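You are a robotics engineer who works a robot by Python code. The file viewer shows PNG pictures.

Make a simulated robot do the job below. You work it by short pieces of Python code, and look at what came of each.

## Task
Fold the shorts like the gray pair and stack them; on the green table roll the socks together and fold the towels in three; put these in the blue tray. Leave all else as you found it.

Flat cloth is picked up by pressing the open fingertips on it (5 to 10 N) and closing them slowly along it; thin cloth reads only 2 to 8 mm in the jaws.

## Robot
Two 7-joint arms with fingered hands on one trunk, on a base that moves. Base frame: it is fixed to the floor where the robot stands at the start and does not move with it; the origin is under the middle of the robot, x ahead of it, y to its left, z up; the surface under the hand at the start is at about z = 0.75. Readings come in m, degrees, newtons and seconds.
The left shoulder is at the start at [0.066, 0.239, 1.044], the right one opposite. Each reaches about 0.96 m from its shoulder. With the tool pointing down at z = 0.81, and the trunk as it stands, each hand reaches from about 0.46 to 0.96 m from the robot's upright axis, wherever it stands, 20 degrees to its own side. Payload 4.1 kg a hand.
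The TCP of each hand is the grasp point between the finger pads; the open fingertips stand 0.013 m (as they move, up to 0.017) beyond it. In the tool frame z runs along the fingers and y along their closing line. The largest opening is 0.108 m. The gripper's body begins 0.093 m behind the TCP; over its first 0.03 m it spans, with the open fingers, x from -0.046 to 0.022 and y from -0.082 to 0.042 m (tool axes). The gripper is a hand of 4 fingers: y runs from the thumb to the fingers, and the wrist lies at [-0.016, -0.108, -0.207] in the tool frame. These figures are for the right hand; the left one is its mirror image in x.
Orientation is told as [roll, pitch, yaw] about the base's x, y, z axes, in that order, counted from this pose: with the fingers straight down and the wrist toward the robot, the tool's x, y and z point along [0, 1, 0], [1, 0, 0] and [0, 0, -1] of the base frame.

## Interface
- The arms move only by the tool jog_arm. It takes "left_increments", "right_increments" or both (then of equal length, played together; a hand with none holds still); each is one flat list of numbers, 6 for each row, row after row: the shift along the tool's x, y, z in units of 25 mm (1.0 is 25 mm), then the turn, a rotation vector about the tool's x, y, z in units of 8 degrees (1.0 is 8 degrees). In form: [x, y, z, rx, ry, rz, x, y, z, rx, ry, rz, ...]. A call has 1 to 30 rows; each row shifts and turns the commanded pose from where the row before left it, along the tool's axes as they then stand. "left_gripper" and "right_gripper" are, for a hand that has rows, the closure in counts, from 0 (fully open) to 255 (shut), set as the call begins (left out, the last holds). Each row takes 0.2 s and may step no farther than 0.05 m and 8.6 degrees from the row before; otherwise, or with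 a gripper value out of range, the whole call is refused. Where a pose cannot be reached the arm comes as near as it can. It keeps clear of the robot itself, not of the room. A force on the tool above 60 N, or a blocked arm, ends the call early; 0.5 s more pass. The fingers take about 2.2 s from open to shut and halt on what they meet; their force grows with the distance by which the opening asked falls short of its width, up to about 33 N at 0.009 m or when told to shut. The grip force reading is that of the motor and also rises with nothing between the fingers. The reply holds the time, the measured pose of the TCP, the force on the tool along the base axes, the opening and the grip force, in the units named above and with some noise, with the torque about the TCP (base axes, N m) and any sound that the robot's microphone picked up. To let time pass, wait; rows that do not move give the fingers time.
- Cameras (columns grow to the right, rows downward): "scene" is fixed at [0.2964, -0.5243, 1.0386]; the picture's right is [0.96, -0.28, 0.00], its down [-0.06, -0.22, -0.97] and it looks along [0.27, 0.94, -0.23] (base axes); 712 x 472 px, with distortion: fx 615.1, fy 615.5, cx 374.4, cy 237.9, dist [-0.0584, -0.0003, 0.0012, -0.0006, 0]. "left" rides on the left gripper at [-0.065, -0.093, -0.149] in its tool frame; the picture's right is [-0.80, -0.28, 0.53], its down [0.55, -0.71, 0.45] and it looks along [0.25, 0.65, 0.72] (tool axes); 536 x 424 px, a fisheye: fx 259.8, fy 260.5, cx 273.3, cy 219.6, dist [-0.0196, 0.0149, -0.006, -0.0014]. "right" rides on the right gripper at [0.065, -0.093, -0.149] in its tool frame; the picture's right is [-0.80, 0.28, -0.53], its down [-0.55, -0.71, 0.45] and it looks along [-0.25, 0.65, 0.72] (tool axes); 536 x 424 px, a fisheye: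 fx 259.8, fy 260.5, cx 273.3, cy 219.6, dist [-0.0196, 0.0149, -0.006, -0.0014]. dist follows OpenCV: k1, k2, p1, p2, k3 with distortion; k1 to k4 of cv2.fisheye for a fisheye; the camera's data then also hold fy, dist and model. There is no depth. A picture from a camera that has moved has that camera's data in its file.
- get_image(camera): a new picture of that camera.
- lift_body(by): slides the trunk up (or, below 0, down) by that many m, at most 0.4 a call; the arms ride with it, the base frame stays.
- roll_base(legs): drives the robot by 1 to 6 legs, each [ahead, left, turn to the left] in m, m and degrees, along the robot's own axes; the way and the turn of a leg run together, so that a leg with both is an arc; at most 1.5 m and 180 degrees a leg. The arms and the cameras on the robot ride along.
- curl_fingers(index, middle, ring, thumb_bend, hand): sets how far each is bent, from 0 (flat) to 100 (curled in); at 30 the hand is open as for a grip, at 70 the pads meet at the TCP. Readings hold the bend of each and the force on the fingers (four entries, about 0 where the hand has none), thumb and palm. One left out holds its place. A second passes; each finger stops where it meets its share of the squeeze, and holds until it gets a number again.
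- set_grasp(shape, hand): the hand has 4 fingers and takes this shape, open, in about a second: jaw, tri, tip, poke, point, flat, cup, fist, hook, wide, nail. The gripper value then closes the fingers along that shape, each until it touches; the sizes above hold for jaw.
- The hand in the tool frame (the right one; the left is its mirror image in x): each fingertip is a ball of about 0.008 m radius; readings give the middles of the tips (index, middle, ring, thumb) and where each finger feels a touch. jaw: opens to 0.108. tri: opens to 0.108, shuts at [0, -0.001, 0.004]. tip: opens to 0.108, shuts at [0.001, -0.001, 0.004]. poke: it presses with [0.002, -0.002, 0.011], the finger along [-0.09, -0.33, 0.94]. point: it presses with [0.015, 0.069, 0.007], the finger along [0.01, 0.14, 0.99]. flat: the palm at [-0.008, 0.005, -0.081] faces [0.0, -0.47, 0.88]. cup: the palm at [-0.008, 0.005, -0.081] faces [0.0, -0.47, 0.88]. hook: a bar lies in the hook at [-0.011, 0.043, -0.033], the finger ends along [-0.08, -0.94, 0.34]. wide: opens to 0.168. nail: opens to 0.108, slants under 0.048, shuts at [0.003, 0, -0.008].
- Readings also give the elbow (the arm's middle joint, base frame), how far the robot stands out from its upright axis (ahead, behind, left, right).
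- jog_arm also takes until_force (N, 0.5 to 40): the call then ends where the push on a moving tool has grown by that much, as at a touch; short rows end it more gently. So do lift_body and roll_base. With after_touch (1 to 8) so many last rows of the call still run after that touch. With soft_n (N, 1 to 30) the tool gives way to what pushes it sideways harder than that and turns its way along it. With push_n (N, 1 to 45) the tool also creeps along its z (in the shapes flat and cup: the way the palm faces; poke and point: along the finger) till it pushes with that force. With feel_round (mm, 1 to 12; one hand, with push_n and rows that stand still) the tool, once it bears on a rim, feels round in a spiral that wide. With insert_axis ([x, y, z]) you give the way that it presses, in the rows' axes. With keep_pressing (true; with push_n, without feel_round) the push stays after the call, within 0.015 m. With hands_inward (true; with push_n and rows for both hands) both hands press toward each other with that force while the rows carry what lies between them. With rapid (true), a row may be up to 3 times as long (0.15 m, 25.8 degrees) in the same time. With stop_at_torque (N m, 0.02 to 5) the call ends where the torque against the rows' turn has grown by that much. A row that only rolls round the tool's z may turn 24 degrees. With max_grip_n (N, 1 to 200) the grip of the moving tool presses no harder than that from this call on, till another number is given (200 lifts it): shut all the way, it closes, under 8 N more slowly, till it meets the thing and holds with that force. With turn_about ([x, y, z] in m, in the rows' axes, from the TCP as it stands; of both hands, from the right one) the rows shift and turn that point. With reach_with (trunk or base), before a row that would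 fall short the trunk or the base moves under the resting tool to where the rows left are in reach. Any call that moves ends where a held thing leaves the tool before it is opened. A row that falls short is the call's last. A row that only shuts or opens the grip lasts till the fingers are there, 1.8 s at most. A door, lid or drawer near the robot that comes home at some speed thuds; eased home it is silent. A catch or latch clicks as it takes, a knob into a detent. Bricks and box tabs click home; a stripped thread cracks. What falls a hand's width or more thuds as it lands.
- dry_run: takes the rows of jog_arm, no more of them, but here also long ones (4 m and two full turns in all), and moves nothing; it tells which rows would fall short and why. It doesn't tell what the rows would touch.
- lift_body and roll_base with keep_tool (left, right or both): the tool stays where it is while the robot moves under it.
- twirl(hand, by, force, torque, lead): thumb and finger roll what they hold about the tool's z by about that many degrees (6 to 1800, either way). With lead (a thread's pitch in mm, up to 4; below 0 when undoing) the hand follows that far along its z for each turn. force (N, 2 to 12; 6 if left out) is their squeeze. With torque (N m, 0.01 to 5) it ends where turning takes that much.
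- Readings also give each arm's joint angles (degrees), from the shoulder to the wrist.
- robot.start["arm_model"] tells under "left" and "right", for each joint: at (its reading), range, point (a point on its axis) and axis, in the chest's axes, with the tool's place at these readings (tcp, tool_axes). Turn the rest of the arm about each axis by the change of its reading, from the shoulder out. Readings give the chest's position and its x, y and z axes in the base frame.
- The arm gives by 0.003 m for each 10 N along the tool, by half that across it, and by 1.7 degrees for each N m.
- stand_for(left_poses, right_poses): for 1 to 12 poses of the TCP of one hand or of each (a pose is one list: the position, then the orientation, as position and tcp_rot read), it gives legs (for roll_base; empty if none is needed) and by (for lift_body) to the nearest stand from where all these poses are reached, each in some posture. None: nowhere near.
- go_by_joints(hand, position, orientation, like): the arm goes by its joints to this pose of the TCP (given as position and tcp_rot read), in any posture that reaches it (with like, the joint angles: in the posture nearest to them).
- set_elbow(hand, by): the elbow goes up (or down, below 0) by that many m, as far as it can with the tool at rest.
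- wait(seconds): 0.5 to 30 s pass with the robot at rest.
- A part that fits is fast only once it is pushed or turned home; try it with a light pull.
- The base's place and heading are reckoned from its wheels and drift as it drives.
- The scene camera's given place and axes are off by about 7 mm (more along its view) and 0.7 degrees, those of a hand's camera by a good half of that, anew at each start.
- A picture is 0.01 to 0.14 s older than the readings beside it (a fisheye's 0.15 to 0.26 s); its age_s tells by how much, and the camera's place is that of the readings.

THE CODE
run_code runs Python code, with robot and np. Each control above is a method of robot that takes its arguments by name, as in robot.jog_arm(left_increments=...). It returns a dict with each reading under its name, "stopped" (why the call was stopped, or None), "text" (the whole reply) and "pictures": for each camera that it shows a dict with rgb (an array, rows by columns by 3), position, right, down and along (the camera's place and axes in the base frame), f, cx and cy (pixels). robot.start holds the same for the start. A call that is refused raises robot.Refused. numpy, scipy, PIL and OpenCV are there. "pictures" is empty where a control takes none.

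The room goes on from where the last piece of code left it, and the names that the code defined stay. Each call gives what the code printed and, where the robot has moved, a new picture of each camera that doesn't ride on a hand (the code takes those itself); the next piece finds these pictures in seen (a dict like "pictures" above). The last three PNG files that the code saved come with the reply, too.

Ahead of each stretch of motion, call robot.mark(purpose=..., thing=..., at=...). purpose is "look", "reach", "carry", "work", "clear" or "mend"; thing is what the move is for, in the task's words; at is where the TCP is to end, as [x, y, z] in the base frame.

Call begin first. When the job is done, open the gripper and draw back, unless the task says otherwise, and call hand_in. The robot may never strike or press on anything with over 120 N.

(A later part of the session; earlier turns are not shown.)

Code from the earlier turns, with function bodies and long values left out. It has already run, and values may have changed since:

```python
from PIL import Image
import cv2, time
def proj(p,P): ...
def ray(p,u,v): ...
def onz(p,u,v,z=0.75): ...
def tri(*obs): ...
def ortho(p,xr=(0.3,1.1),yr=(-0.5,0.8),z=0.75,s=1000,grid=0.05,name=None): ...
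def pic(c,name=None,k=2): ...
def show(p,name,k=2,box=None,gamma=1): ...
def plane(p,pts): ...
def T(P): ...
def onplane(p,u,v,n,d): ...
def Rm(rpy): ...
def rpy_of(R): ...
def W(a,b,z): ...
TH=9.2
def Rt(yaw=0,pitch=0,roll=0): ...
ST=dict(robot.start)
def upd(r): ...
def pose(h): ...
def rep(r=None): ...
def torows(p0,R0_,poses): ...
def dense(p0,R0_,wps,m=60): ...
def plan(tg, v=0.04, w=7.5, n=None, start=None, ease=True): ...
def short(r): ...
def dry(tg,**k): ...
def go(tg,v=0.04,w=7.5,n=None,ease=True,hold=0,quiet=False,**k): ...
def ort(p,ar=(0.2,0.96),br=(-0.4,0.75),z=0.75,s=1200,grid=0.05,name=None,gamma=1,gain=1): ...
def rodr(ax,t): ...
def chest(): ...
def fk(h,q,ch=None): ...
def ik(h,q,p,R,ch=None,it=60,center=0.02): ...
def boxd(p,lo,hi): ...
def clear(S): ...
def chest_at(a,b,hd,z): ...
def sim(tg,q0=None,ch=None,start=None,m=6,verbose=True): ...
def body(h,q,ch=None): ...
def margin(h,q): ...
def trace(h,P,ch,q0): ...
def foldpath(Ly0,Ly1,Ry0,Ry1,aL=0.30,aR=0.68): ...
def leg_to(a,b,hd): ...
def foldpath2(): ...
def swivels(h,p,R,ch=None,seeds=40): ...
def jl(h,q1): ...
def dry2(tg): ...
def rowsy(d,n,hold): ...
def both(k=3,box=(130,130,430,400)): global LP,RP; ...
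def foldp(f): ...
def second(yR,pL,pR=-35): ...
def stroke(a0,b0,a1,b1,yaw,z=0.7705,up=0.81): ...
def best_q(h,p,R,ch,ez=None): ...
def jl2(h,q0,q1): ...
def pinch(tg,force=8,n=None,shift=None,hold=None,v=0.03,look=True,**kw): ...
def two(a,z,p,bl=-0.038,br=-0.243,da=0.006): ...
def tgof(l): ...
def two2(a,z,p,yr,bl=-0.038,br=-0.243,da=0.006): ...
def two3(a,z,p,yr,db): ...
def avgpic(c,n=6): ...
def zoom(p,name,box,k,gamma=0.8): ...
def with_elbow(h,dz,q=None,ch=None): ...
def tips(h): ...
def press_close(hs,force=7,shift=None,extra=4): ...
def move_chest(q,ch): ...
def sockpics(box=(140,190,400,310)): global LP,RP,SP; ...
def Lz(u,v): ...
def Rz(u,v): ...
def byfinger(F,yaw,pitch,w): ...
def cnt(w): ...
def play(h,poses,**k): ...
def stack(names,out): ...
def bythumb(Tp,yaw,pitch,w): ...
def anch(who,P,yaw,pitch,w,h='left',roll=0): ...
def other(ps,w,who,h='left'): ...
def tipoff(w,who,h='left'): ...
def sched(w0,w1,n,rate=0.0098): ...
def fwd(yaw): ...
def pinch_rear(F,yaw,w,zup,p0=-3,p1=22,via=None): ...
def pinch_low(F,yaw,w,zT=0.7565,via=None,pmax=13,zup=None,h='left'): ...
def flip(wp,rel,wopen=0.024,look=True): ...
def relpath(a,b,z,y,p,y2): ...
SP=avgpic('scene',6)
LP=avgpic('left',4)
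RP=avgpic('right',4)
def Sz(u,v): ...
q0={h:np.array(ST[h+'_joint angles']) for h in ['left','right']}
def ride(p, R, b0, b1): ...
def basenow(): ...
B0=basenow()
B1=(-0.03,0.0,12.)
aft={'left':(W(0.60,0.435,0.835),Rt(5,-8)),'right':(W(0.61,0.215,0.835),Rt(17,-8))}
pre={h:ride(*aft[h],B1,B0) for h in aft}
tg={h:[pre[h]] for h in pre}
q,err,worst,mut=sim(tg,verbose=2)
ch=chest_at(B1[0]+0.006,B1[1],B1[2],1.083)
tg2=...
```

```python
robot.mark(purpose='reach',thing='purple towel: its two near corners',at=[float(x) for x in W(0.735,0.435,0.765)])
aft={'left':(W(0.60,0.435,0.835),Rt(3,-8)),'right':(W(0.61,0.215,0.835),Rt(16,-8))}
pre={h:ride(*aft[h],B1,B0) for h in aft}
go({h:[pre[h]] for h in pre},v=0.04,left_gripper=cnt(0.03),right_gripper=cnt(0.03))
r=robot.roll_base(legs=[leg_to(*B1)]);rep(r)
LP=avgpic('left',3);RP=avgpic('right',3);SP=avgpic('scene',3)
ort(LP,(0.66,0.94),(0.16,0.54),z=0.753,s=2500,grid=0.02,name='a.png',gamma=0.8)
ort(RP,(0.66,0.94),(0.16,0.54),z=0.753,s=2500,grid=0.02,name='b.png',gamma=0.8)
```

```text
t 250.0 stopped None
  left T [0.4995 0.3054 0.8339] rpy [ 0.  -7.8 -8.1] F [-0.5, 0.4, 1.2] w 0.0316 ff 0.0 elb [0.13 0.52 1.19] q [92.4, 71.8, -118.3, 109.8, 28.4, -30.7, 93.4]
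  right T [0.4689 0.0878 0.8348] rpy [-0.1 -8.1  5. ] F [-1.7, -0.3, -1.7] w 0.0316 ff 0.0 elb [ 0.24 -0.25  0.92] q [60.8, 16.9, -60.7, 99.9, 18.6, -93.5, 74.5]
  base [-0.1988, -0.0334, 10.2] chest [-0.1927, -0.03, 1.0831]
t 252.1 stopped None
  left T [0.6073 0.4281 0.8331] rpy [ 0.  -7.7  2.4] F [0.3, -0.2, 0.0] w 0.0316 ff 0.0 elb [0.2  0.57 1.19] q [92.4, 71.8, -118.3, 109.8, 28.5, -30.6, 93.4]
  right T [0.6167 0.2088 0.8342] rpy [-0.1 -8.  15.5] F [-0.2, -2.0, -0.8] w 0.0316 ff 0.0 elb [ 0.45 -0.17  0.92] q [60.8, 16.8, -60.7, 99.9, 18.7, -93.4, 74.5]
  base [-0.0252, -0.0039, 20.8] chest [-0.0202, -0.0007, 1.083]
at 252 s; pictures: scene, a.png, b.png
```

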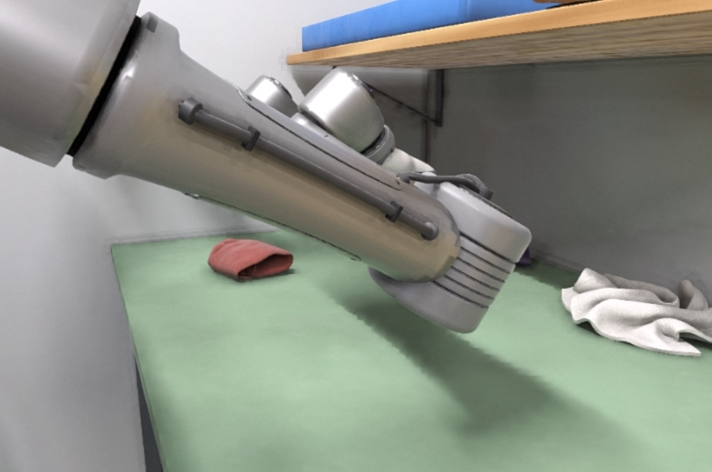

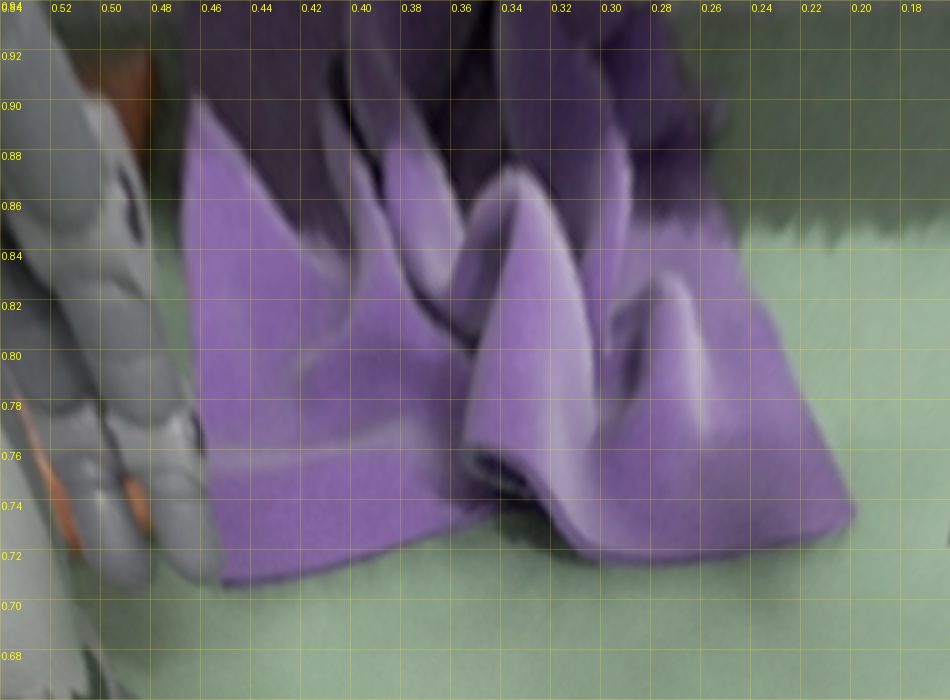

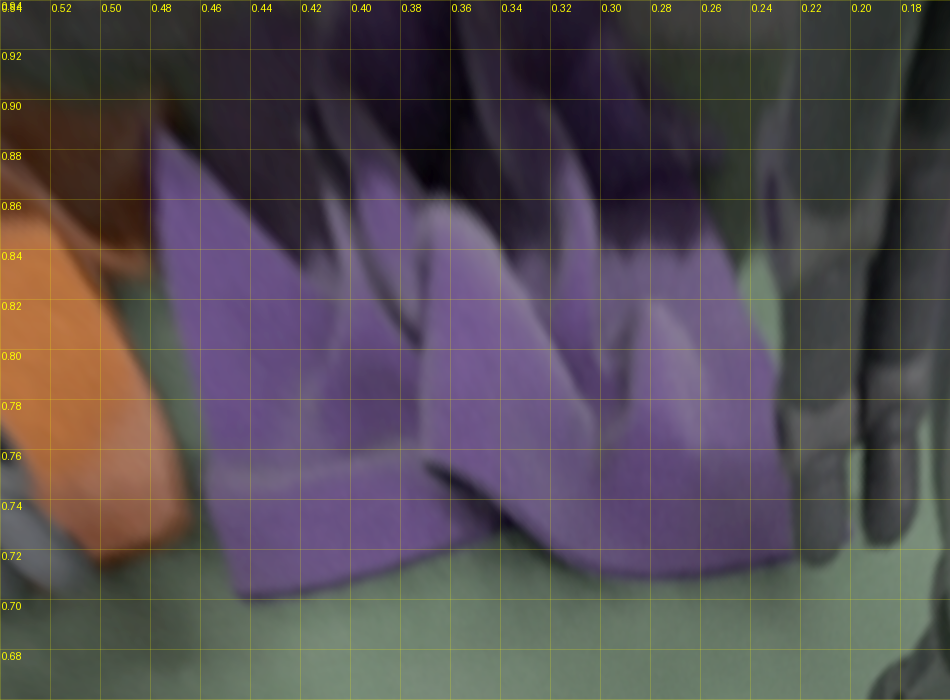

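```python
tg={'left':[(W(0.70,0.426,0.797),Rt(3,-7)),(W(0.737,0.426,0.784),Rt(4,-2)),(W(0.737,0.426,0.767),Rt(4,0))],
    'right':[(W(0.715,0.222,0.797),Rt(15,-7)),(W(0.752,0.230,0.784),Rt(15,-2)),(W(0.752,0.230,0.767),Rt(15,0))]}
q,err,worst,mut=sim(tg,verbose=2)
if min(w[0] for w in worst.values())>0.015 and mut[0]>0.02:
    go(tg,v=0.025,quiet=True)
    press_close(['left','right'],7)
    LP=pic('left');RP=pic('right')
    Image.fromarray(np.hstack([LP['rgb'],RP['rgb']])).resize((1608,636),Image.BICUBIC).save('a.png')
```

```text
0 {'left': ([91, 72, -116, 110, 30, -32, 91], [0.2, 0.58, 1.18]), 'right': ([61, 17, -61, 100, 19, -93, 75], [0.45, -0.17, 0.92])}
1 {'left': ([83, 59, -106, 89, 43, -29, 77], [0.27, 0.54, 1.12]), 'right': ([66, 15, -64, 76, 25, -75, 71], [0.46, -0.14, 0.95])}
2 {'left': ([82, 51, -102, 77, 63, -32, 58], [0.31, 0.5, 1.1]), 'right': ([72, 11, -65, 60, 34, -68, 64], [0.46, -0.1, 0.97])}
3 {'left': ([78, 49, -94, 74, 65, -37, 52], [0.31, 0.5, 1.08]), 'right': ([72, 10, -66, 57, 37, -66, 63], [0.46, -0.1, 0.97])}
err {'left': np.float64(0.0), 'right': np.float64(0.0)} clear {'left': (np.float64(0.044), 'fore-shelf', 2.0), 'right': (np.float64(0.047), 'wrist-shelf', 0.7)} mutual (np.float64(0.046), 'cam/cam', 3.0)
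pressed {'left': (array([0.7384, 0.4259, 0.7654]), [-3.0, -0.5, 6.9]), 'right': (array([0.7521, 0.23  , 0.7654]), [4.2, 0.9, 8.2])} None
t 257.6 stopped None
  left T [0.7375 0.4257 0.7656] rpy [-0.1 -0.5  4. ] F [-1.0, 0.0, 8.1] w 0.0 ff 32.8 elb [0.33 0.46 1.16] q [94.1, 44.4, -129.1, 74.7, 70.1, -16.4, 70.2]
  right T [0.7507 0.2304 0.7649] rpy [ 0.  -0.3 15.1] F [1.8, -0.5, 4.2] w 0.0 ff 33.5 elb [ 0.45 -0.09  0.96] q [69.3, 8.3, -60.7, 57.0, 31.8, -68.1, 60.4]
  base [-0.0253, -0.004, 20.8] chest [-0.0217, -0.0022, 1.0828]
at 258 s; pictures: scene, a.png
```

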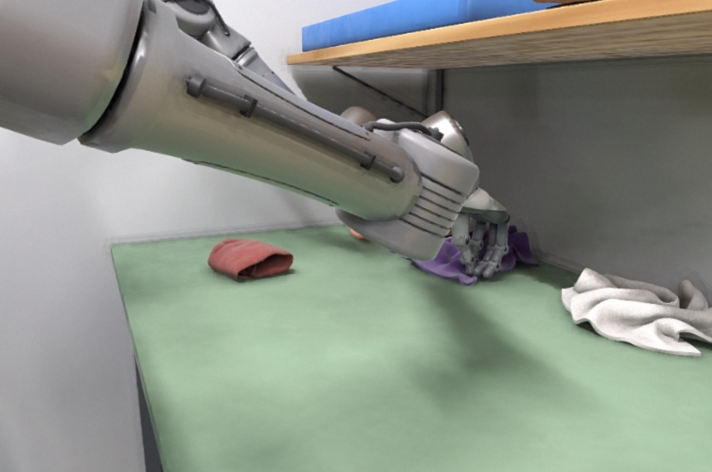

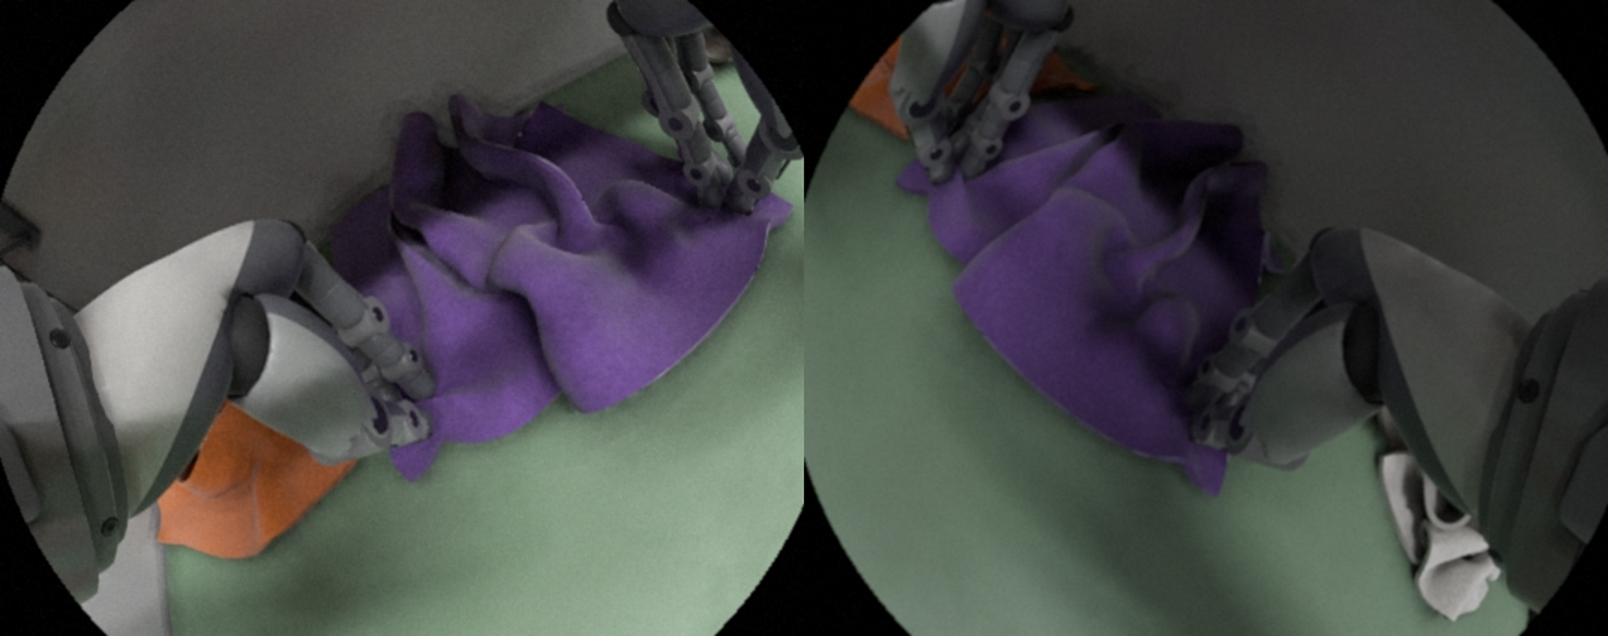

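```python
robot.mark(purpose='carry',thing='purple towel: out from under the shelf, to spread it flat',at=[float(x) for x in W(0.55,0.40,0.92)])
tg={'left':[(W(0.72,0.424,0.79),Rt(4,-5)),(W(0.62,0.415,0.85),Rt(4,-20)),(W(0.56,0.40,0.92),Rt(4,-25))],
    'right':[(W(0.735,0.225,0.79),Rt(14,-5)),(W(0.645,0.185,0.85),Rt(12,-20)),(W(0.585,0.15,0.92),Rt(10,-25))]}
q,err,worst,mut=sim(tg,verbose=2)
if min(w[0] for w in worst.values())>0.015 and mut[0]>0.02:
    go(tg,v=0.03)
    LP=pic('left');RP=pic('right')
    Image.fromarray(np.hstack([LP['rgb'],RP['rgb']])).resize((1608,636),Image.BICUBIC).save('a.png')
```

```text
0 {'left': ([92, 46, -125, 75, 70, -19, 67], [0.33, 0.47, 1.15]), 'right': ([69, 8, -61, 57, 32, -68, 61], [0.45, -0.09, 0.96])}
1 {'left': ([83, 54, -105, 83, 52, -30, 70], [0.29, 0.52, 1.12]), 'right': ([68, 12, -63, 68, 27, -72, 67], [0.46, -0.12, 0.95])}
2 {'left': ([66, 73, -86, 112, 15, -42, 90], [0.17, 0.6, 1.09]), 'right': ([61, 22, -66, 101, 8, -90, 82], [0.46, -0.2, 0.93])}
3 {'left': ([64, 82, -80, 128, 12, -49, 92], [0.12, 0.62, 1.12]), 'right': ([63, 25, -66, 119, 7, -106, 85], [0.47, -0.21, 0.95])}
err {'left': np.float64(0.0001), 'right': np.float64(0.0)} clear {'left': (np.float64(0.038), 'elbow-lwall', 3.0), 'right': (np.float64(0.048), 'wrist-shelf', 1.2)} mutual (np.float64(0.045), 'cam/cam', 0.0)
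t 260.4 stopped None
  left T [0.5602 0.4001 0.9168] rpy [ -0.1 -24.6   4.1] F [-0.9, -0.6, 1.2] w 0.0 ff 32.5 elb [0.13 0.61 1.16] q [79.4, 83.2, -99.8, 127.3, 6.6, -46.2, 102.7]
  right T [0.5858 0.1498 0.9172] rpy [  0.1 -24.7   9.8] F [0.3, -0.4, -1.9] w 0.0 ff 33.2 elb [ 0.45 -0.2   0.92] q [58.6, 21.7, -61.6, 118.0, 1.7, -106.4, 78.5]
  base [-0.0253, -0.004, 20.8] chest [-0.0215, -0.0013, 1.0848]
at 261 s; pictures: scene, a.png
```

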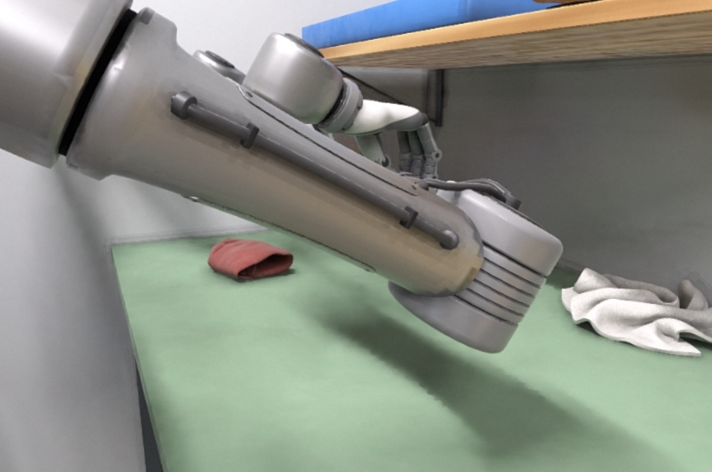

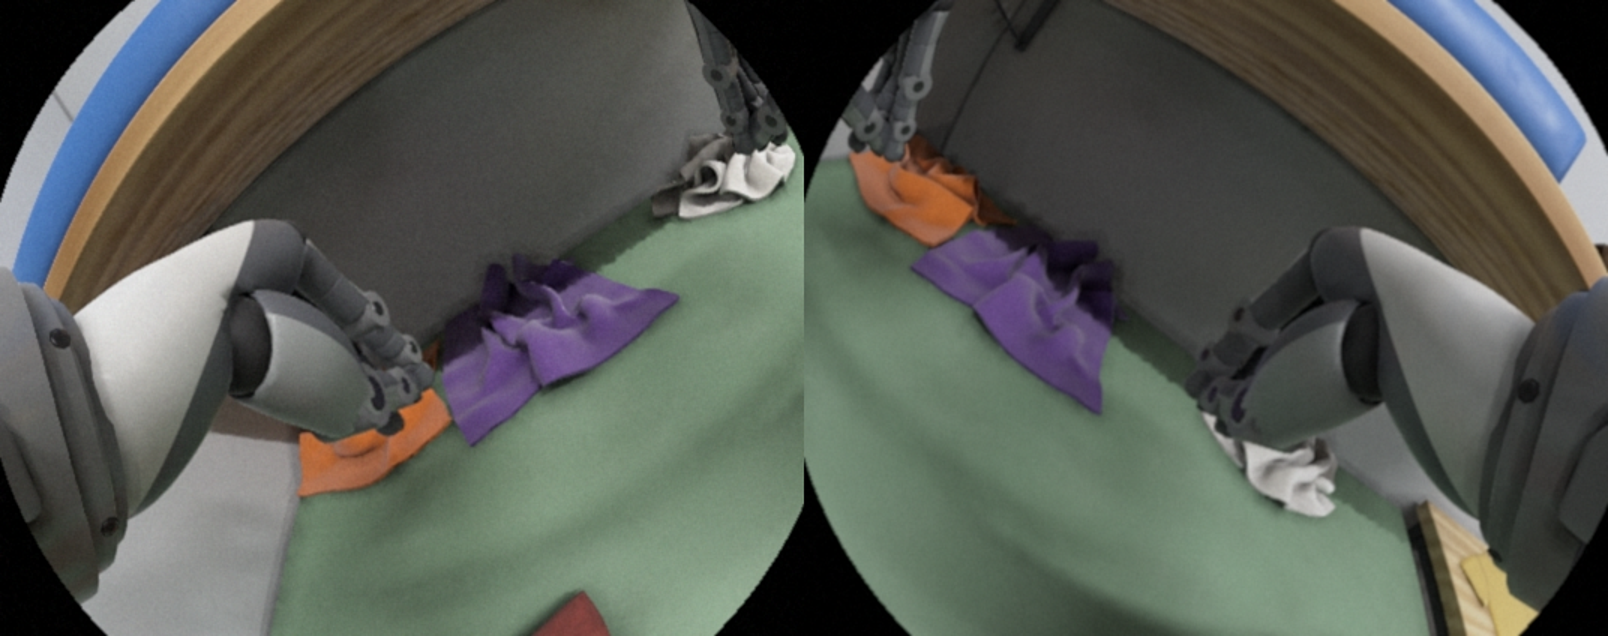

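```python
LP=avgpic('left',3);RP=avgpic('right',3)
ort(LP,(0.66,0.94),(0.16,0.54),z=0.753,s=2500,grid=0.02,name='a.png',gamma=0.8)
ort(RP,(0.66,0.94),(0.16,0.54),z=0.753,s=2500,grid=0.02,name='b.png',gamma=0.8)
```

```text
at 263 s; pictures: a.png, b.png
```

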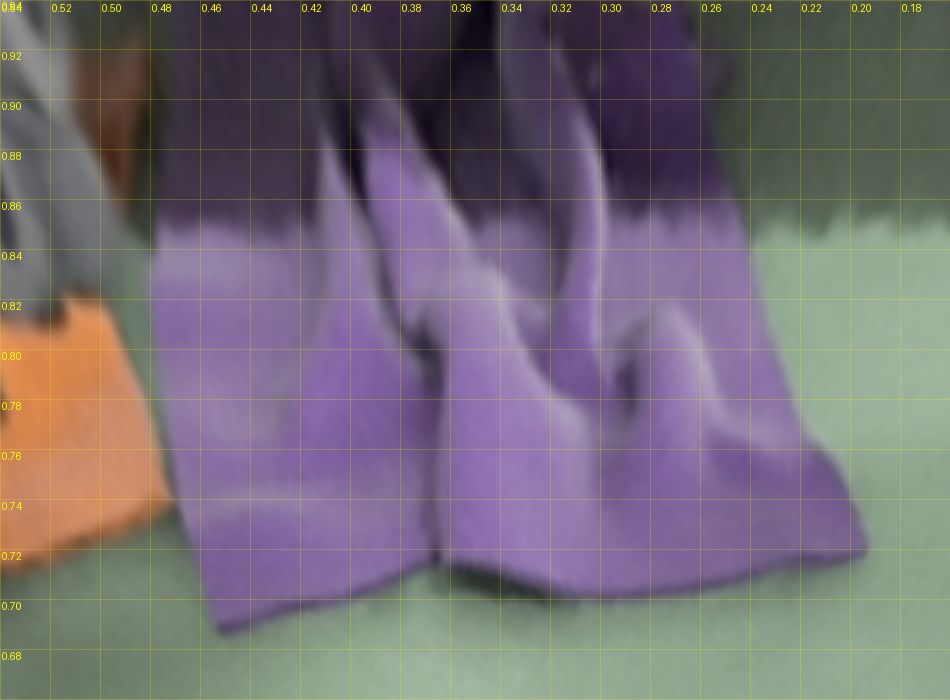

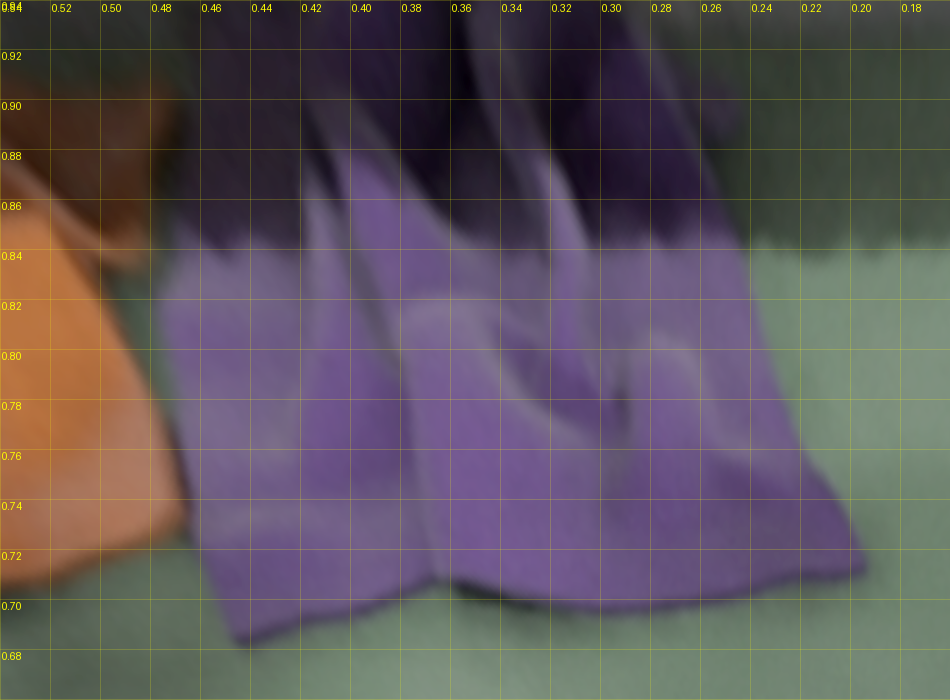

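```python
robot.mark(purpose='mend',thing='purple towel: pinch the near corners again, wider',at=[float(x) for x in W(0.741,0.432,0.765)])
tg={'left':[(W(0.64,0.42,0.845),Rt(4,-16)),(W(0.715,0.430,0.797),Rt(5,-6)),(W(0.741,0.432,0.786),Rt(5,-1)),(W(0.741,0.432,0.768),Rt(5,0))],
    'right':[(W(0.66,0.20,0.845),Rt(13,-16)),(W(0.735,0.231,0.797),Rt(16,-6)),(W(0.760,0.238,0.786),Rt(16,-1)),(W(0.760,0.238,0.768),Rt(16,0))]}
q,err,worst,mut=sim(tg)
def duo(name='a.png',k=1.5):
    global LP,RP
    time.sleep(0.25);LP=pic('left');RP=pic('right')
    Image.fromarray(np.hstack([LP['rgb'],RP['rgb']])).resize((int(1072*k),int(424*k)),Image.BICUBIC).save(name)
def gripz(name):
    a=LP['rgb'][170:380,170:400];b=RP['rgb'][170:380,146:376]
    x=np.hstack([a,b]).astype(float);x=255*np.clip(x/np.percentile(x,99),0,1)**0.8
    Image.fromarray(x.astype(np.uint8)).resize((460*3,210*3),Image.BICUBIC).save(name)
if min(w[0] for w in worst.values())>0.015 and mut[0]>0.02:
    go(tg,v=0.03,quiet=True,left_gripper=cnt(0.058),right_gripper=cnt(0.058))
    press_close(['left','right'],9)
    duo('a.png');gripz('b.png')
    print(ST['left_finger forces'],ST['right_finger forces'],ST['left_fingertips'],ST['right_fingertips'])
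```

```text
err {'left': np.float64(0.0), 'right': np.float64(0.0)} clear {'left': (np.float64(0.042), 'fore-shelf', 3.0), 'right': (np.float64(0.042), 'wrist-shelf', 1.7)} mutual (np.float64(0.044), 'cam/cam', 3.5)
pressed {'left': (array([0.7426, 0.432 , 0.7646]), [-1.1, 1.4, 8.8]), 'right': (array([0.7608, 0.2386, 0.7652]), [1.1, -0.8, 10.4])} None
t 270.9 stopped None
  left T [0.7422 0.4321 0.7655] rpy [ 0.1 -0.4  5. ] F [-0.7, -0.3, 12.1] w 0.0 ff 33.3 elb [0.33 0.47 1.14] q [90.5, 45.5, -121.2, 72.7, 72.1, -21.7, 63.5]
  right T [0.7599 0.2386 0.7657] rpy [-0.3 -0.2 16.2] F [1.1, 0.3, 9.7] w 0.0 ff 33.2 elb [ 0.45 -0.08  0.97] q [71.1, 6.0, -60.4, 51.2, 33.4, -65.5, 57.1]
  base [-0.0253, -0.004, 20.8] chest [-0.0224, -0.0025, 1.0823]
[0.0, 0.0, 0.0, 0.0, 0.1, 0.0] [0.1, 0.0, 0.1, 0.0, 0.0, 0.1] [[-0.0096, 0.003, 0.0052], [0.007, 0.0036, 0.0049], [0.0266, 0.0001, 0.0012], [0.0005, -0.0122, 0.0039]] [[0.0088, 0.004, 0.0053], [-0.009, 0.0049, 0.005], [-0.0279, 0.0003, -0.0003], [-0.0003, -0.0121, 0.0029]]
at 271 s; pictures: scene, a.png, b.png
```

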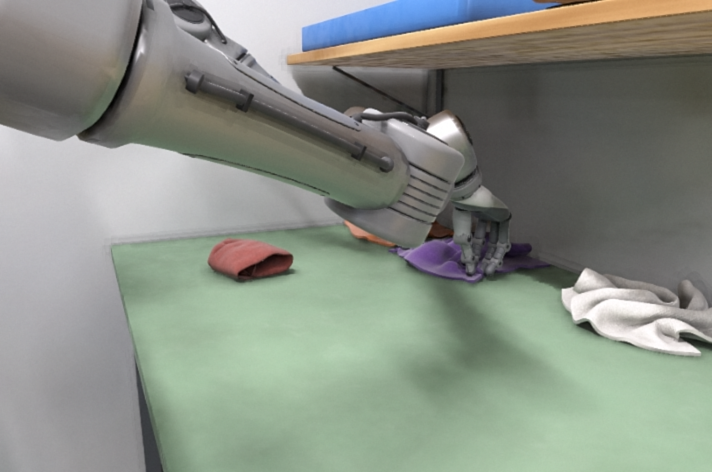

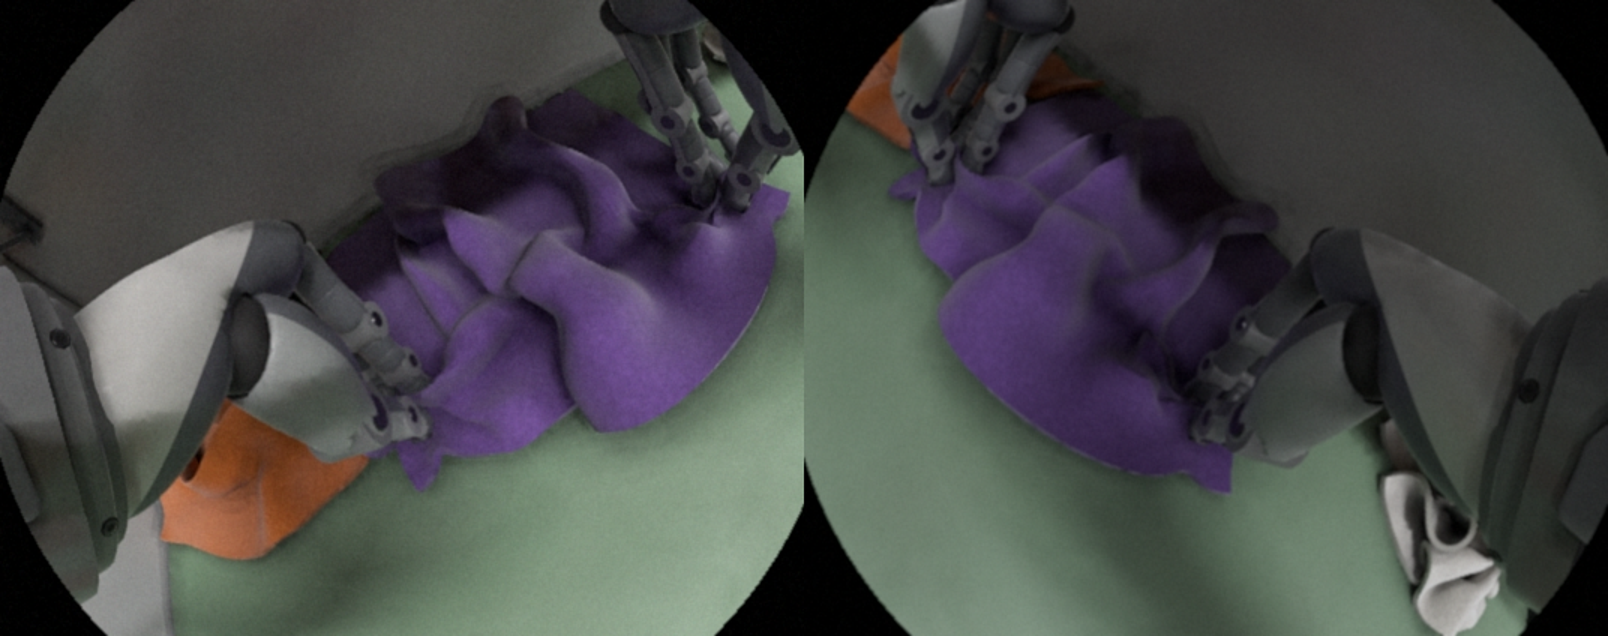

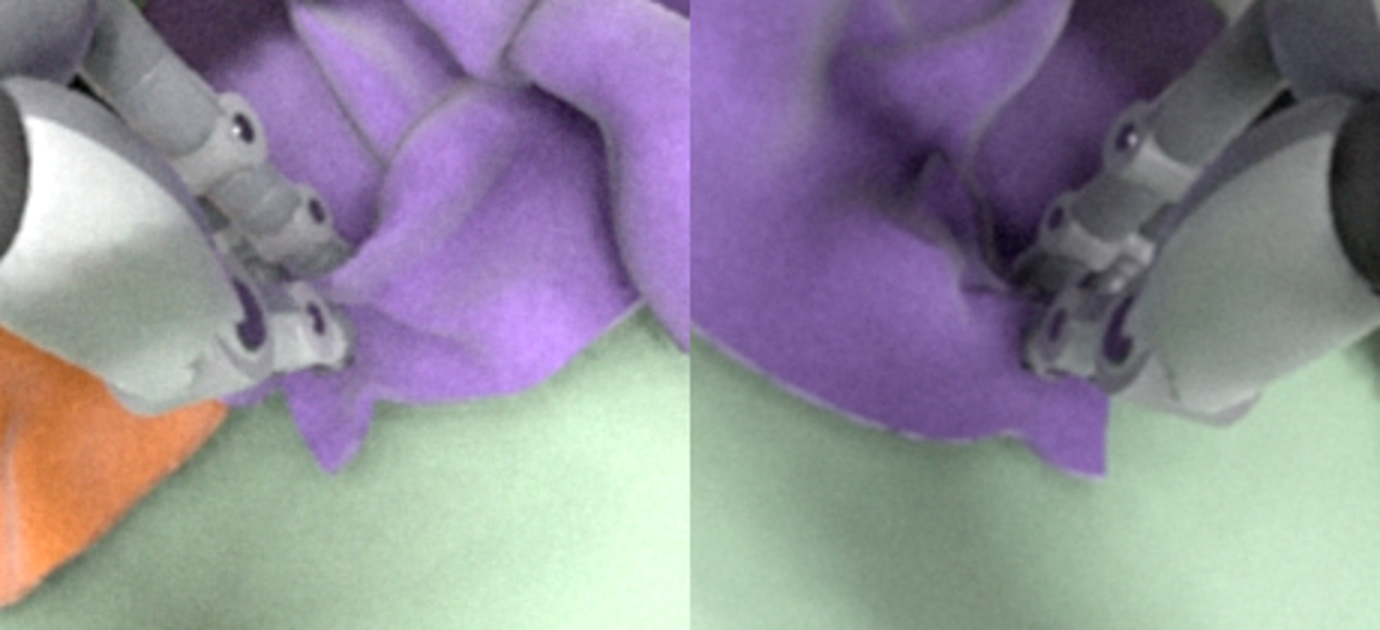

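```python
robot.mark(purpose='carry',thing='purple towel: out from under the shelf, to spread it flat',at=[float(x) for x in W(0.56,0.40,0.92)])
tg={'left':[(W(0.738,0.432,0.783),Rt(5,-2)),(W(0.705,0.428,0.812),Rt(5,-10))],
    'right':[(W(0.756,0.237,0.783),Rt(16,-2)),(W(0.723,0.228,0.812),Rt(15,-10))]}
q,err,worst,mut=sim(tg)
go(tg,v=0.015)
duo('a.png');gripz('b.png')
```

```text
err {'left': np.float64(0.0001), 'right': np.float64(0.0)} clear {'left': (np.float64(0.044), 'fore-shelf', 1.0), 'right': (np.float64(0.043), 'wrist-shelf', 2.0)} mutual (np.float64(0.043), 'cam/cam', 0.0)
t 273.3 stopped None
  left T [0.7038 0.4285 0.8053] rpy [ 0.2 -9.5  5.1] F [-0.8, -0.2, -0.6] w 0.0 ff 33.0 elb [0.27 0.54 1.14] q [85.6, 59.1, -110.6, 90.4, 35.6, -29.0, 87.8]
  right T [0.7233 0.2274 0.8069] rpy [ 0.3 -9.6 14.9] F [1.4, -1.0, -2.6] w 0.0 ff 32.7 elb [ 0.45 -0.14  0.94] q [64.6, 13.3, -59.9, 75.7, 19.4, -75.1, 68.4]
  base [-0.0253, -0.004, 20.8] chest [-0.0201, -0.0009, 1.083]
at 273 s; pictures: scene, a.png, b.png
```

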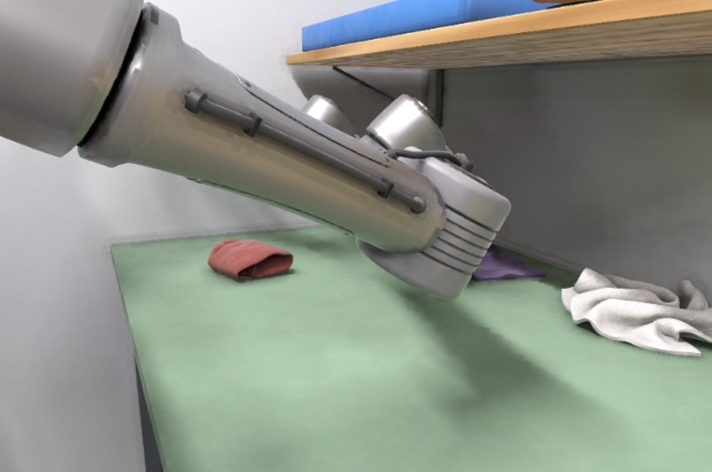

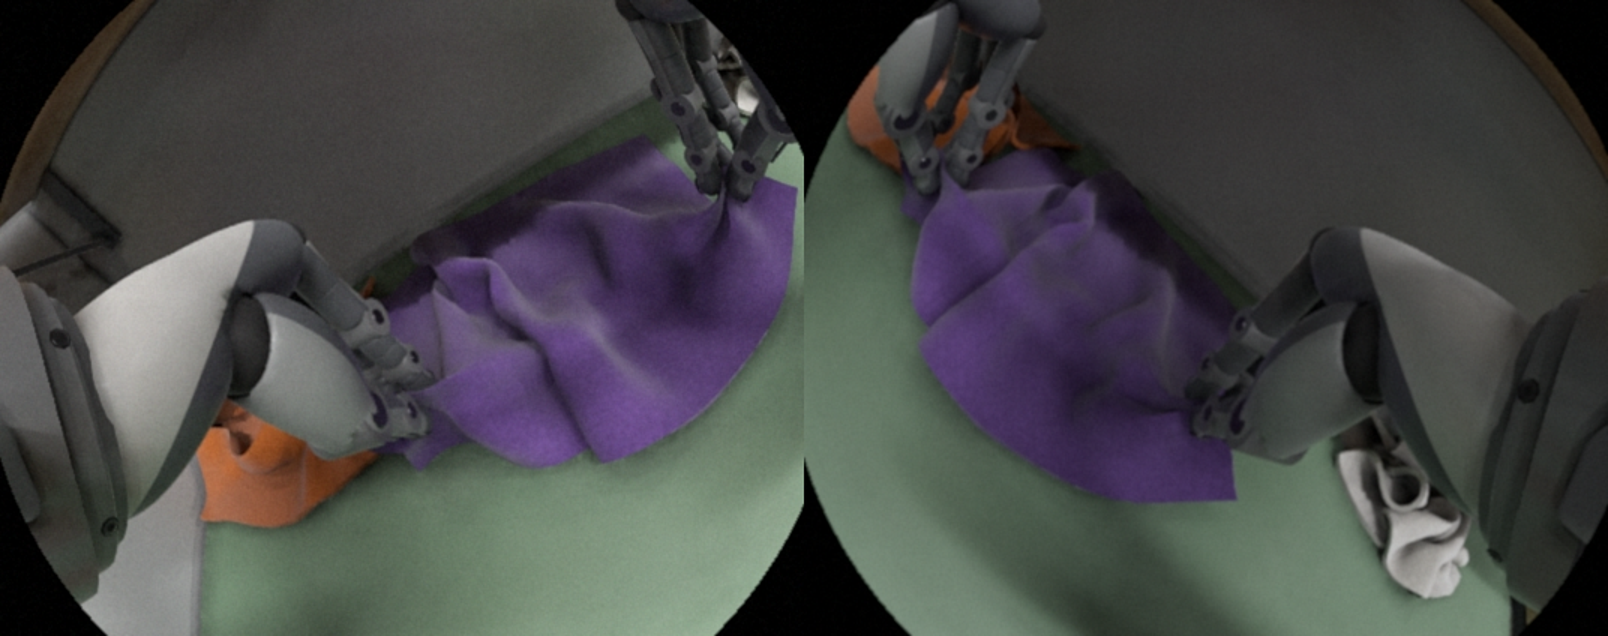

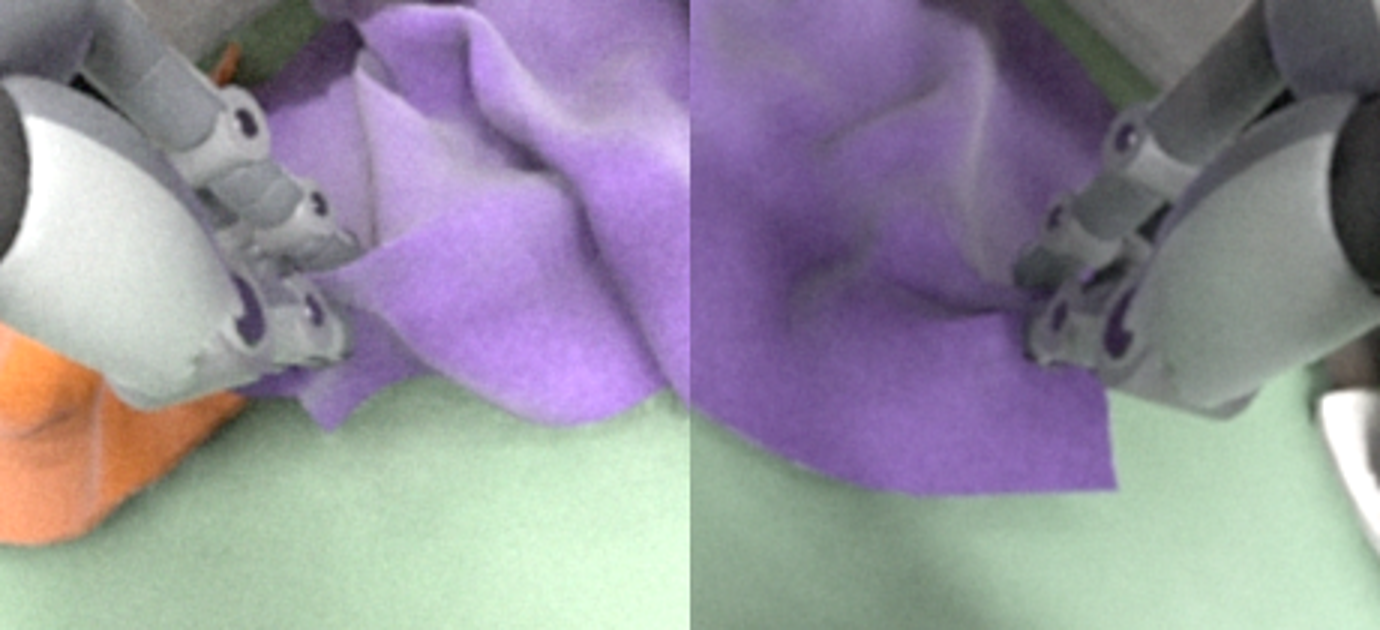

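```python
tg={'left':[(W(0.62,0.41,0.85),Rt(4,-18)),(W(0.565,0.385,0.90),Rt(4,-22))],
    'right':[(W(0.643,0.192,0.85),Rt(12,-18)),(W(0.595,0.152,0.90),Rt(10,-22))]}
q,err,worst,mut=sim(tg,verbose=2)
if min(w[0] for w in worst.values())>0.015 and mut[0]>0.02:
    go(tg,v=0.025)
    duo('a.png')
```

```text
0 {'left': ([85, 59, -109, 91, 36, -30, 86], [0.27, 0.54, 1.13]), 'right': ([65, 13, -60, 76, 20, -75, 69], [0.45, -0.14, 0.94])}
1 {'left': ([72, 73, -93, 112, 17, -41, 92], [0.18, 0.59, 1.11]), 'right': ([60, 19, -63, 100, 8, -91, 78], [0.45, -0.18, 0.92])}
2 {'left': ([69, 79, -86, 127, 14, -51, 93], [0.14, 0.61, 1.12]), 'right': ([60, 23, -63, 116, 6, -104, 81], [0.46, -0.21, 0.93])}
err {'left': np.float64(0.0), 'right': np.float64(0.0)} clear {'left': (np.float64(0.044), 'elbow-lwall', 2.0), 'right': (np.float64(0.044), 'wrist-shelf', 0.0)} mutual (np.float64(0.054), 'cam/cam', 0.0)
t 275.7 stopped None
  left T [0.5648 0.3851 0.8995] rpy [ -0.4 -22.1   4. ] F [-0.3, -1.6, -0.7] w 0.0 ff 32.8 elb [0.14 0.6  1.16] q [80.1, 80.2, -100.8, 126.7, 9.1, -47.5, 102.2]
  right T [0.5949 0.1514 0.8987] rpy [  0.  -22.2   9.8] F [1.0, 0.7, -1.5] w 0.0 ff 32.9 elb [ 0.45 -0.2   0.91] q [57.8, 21.6, -61.2, 115.6, 3.5, -104.4, 78.2]
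  base [-0.0253, -0.004, 20.8] chest [-0.0211, -0.0012, 1.0835]
at 276 s; pictures: scene, a.png
```

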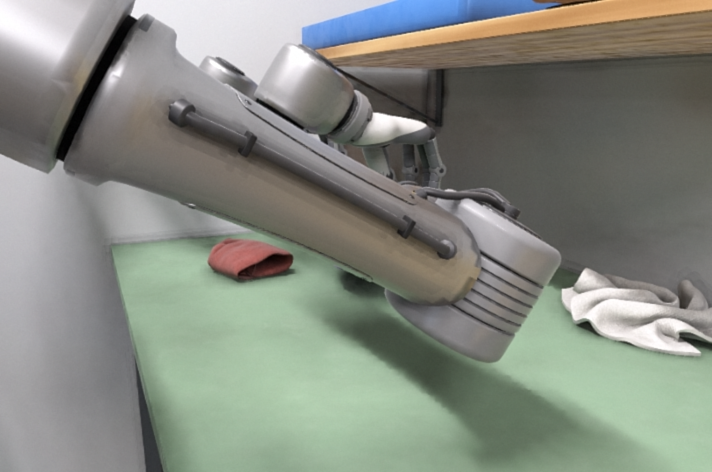

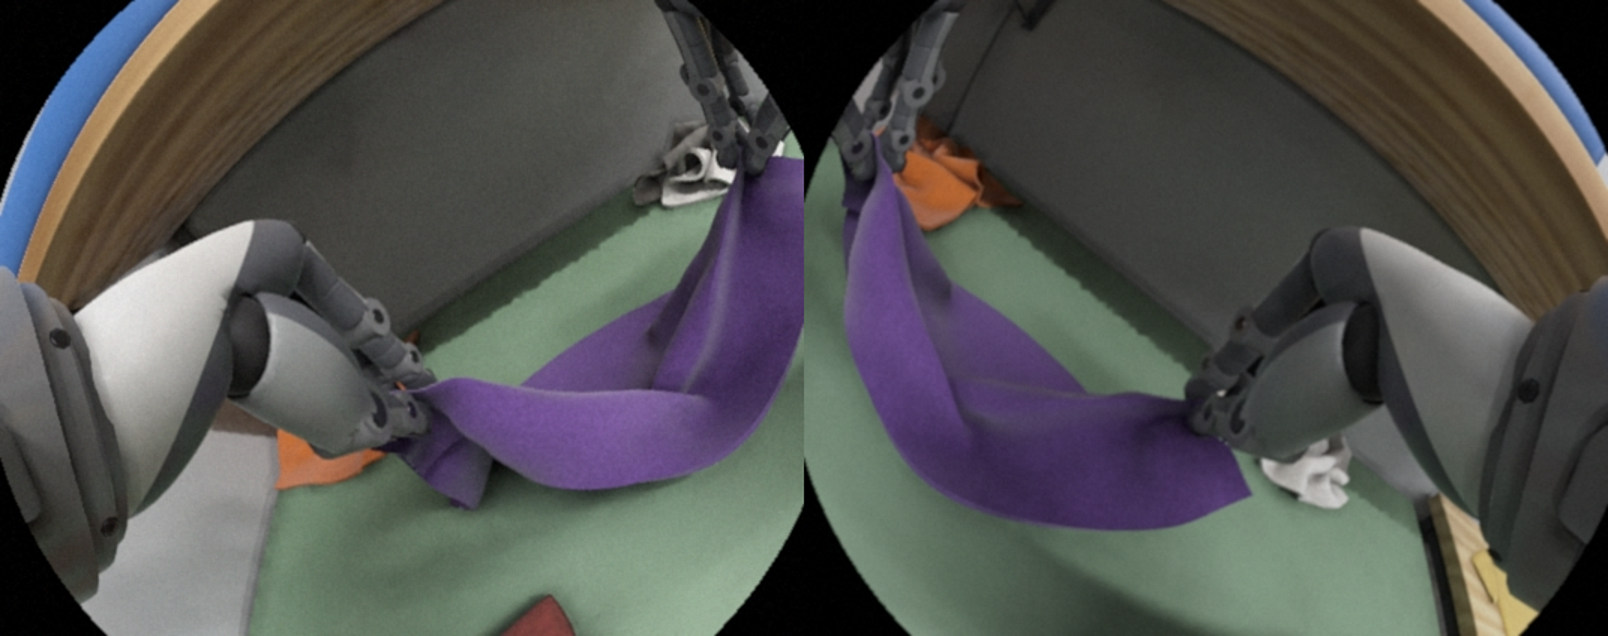

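```python
LP=avgpic('left',3);RP=avgpic('right',3)
zoom(LP,'a.png',(236,80,536,360),4,0.7);zoom(RP,'b.png',(0,80,320,370),4,0.7)
```

```text
at 278 s; pictures: a.png, b.png
```

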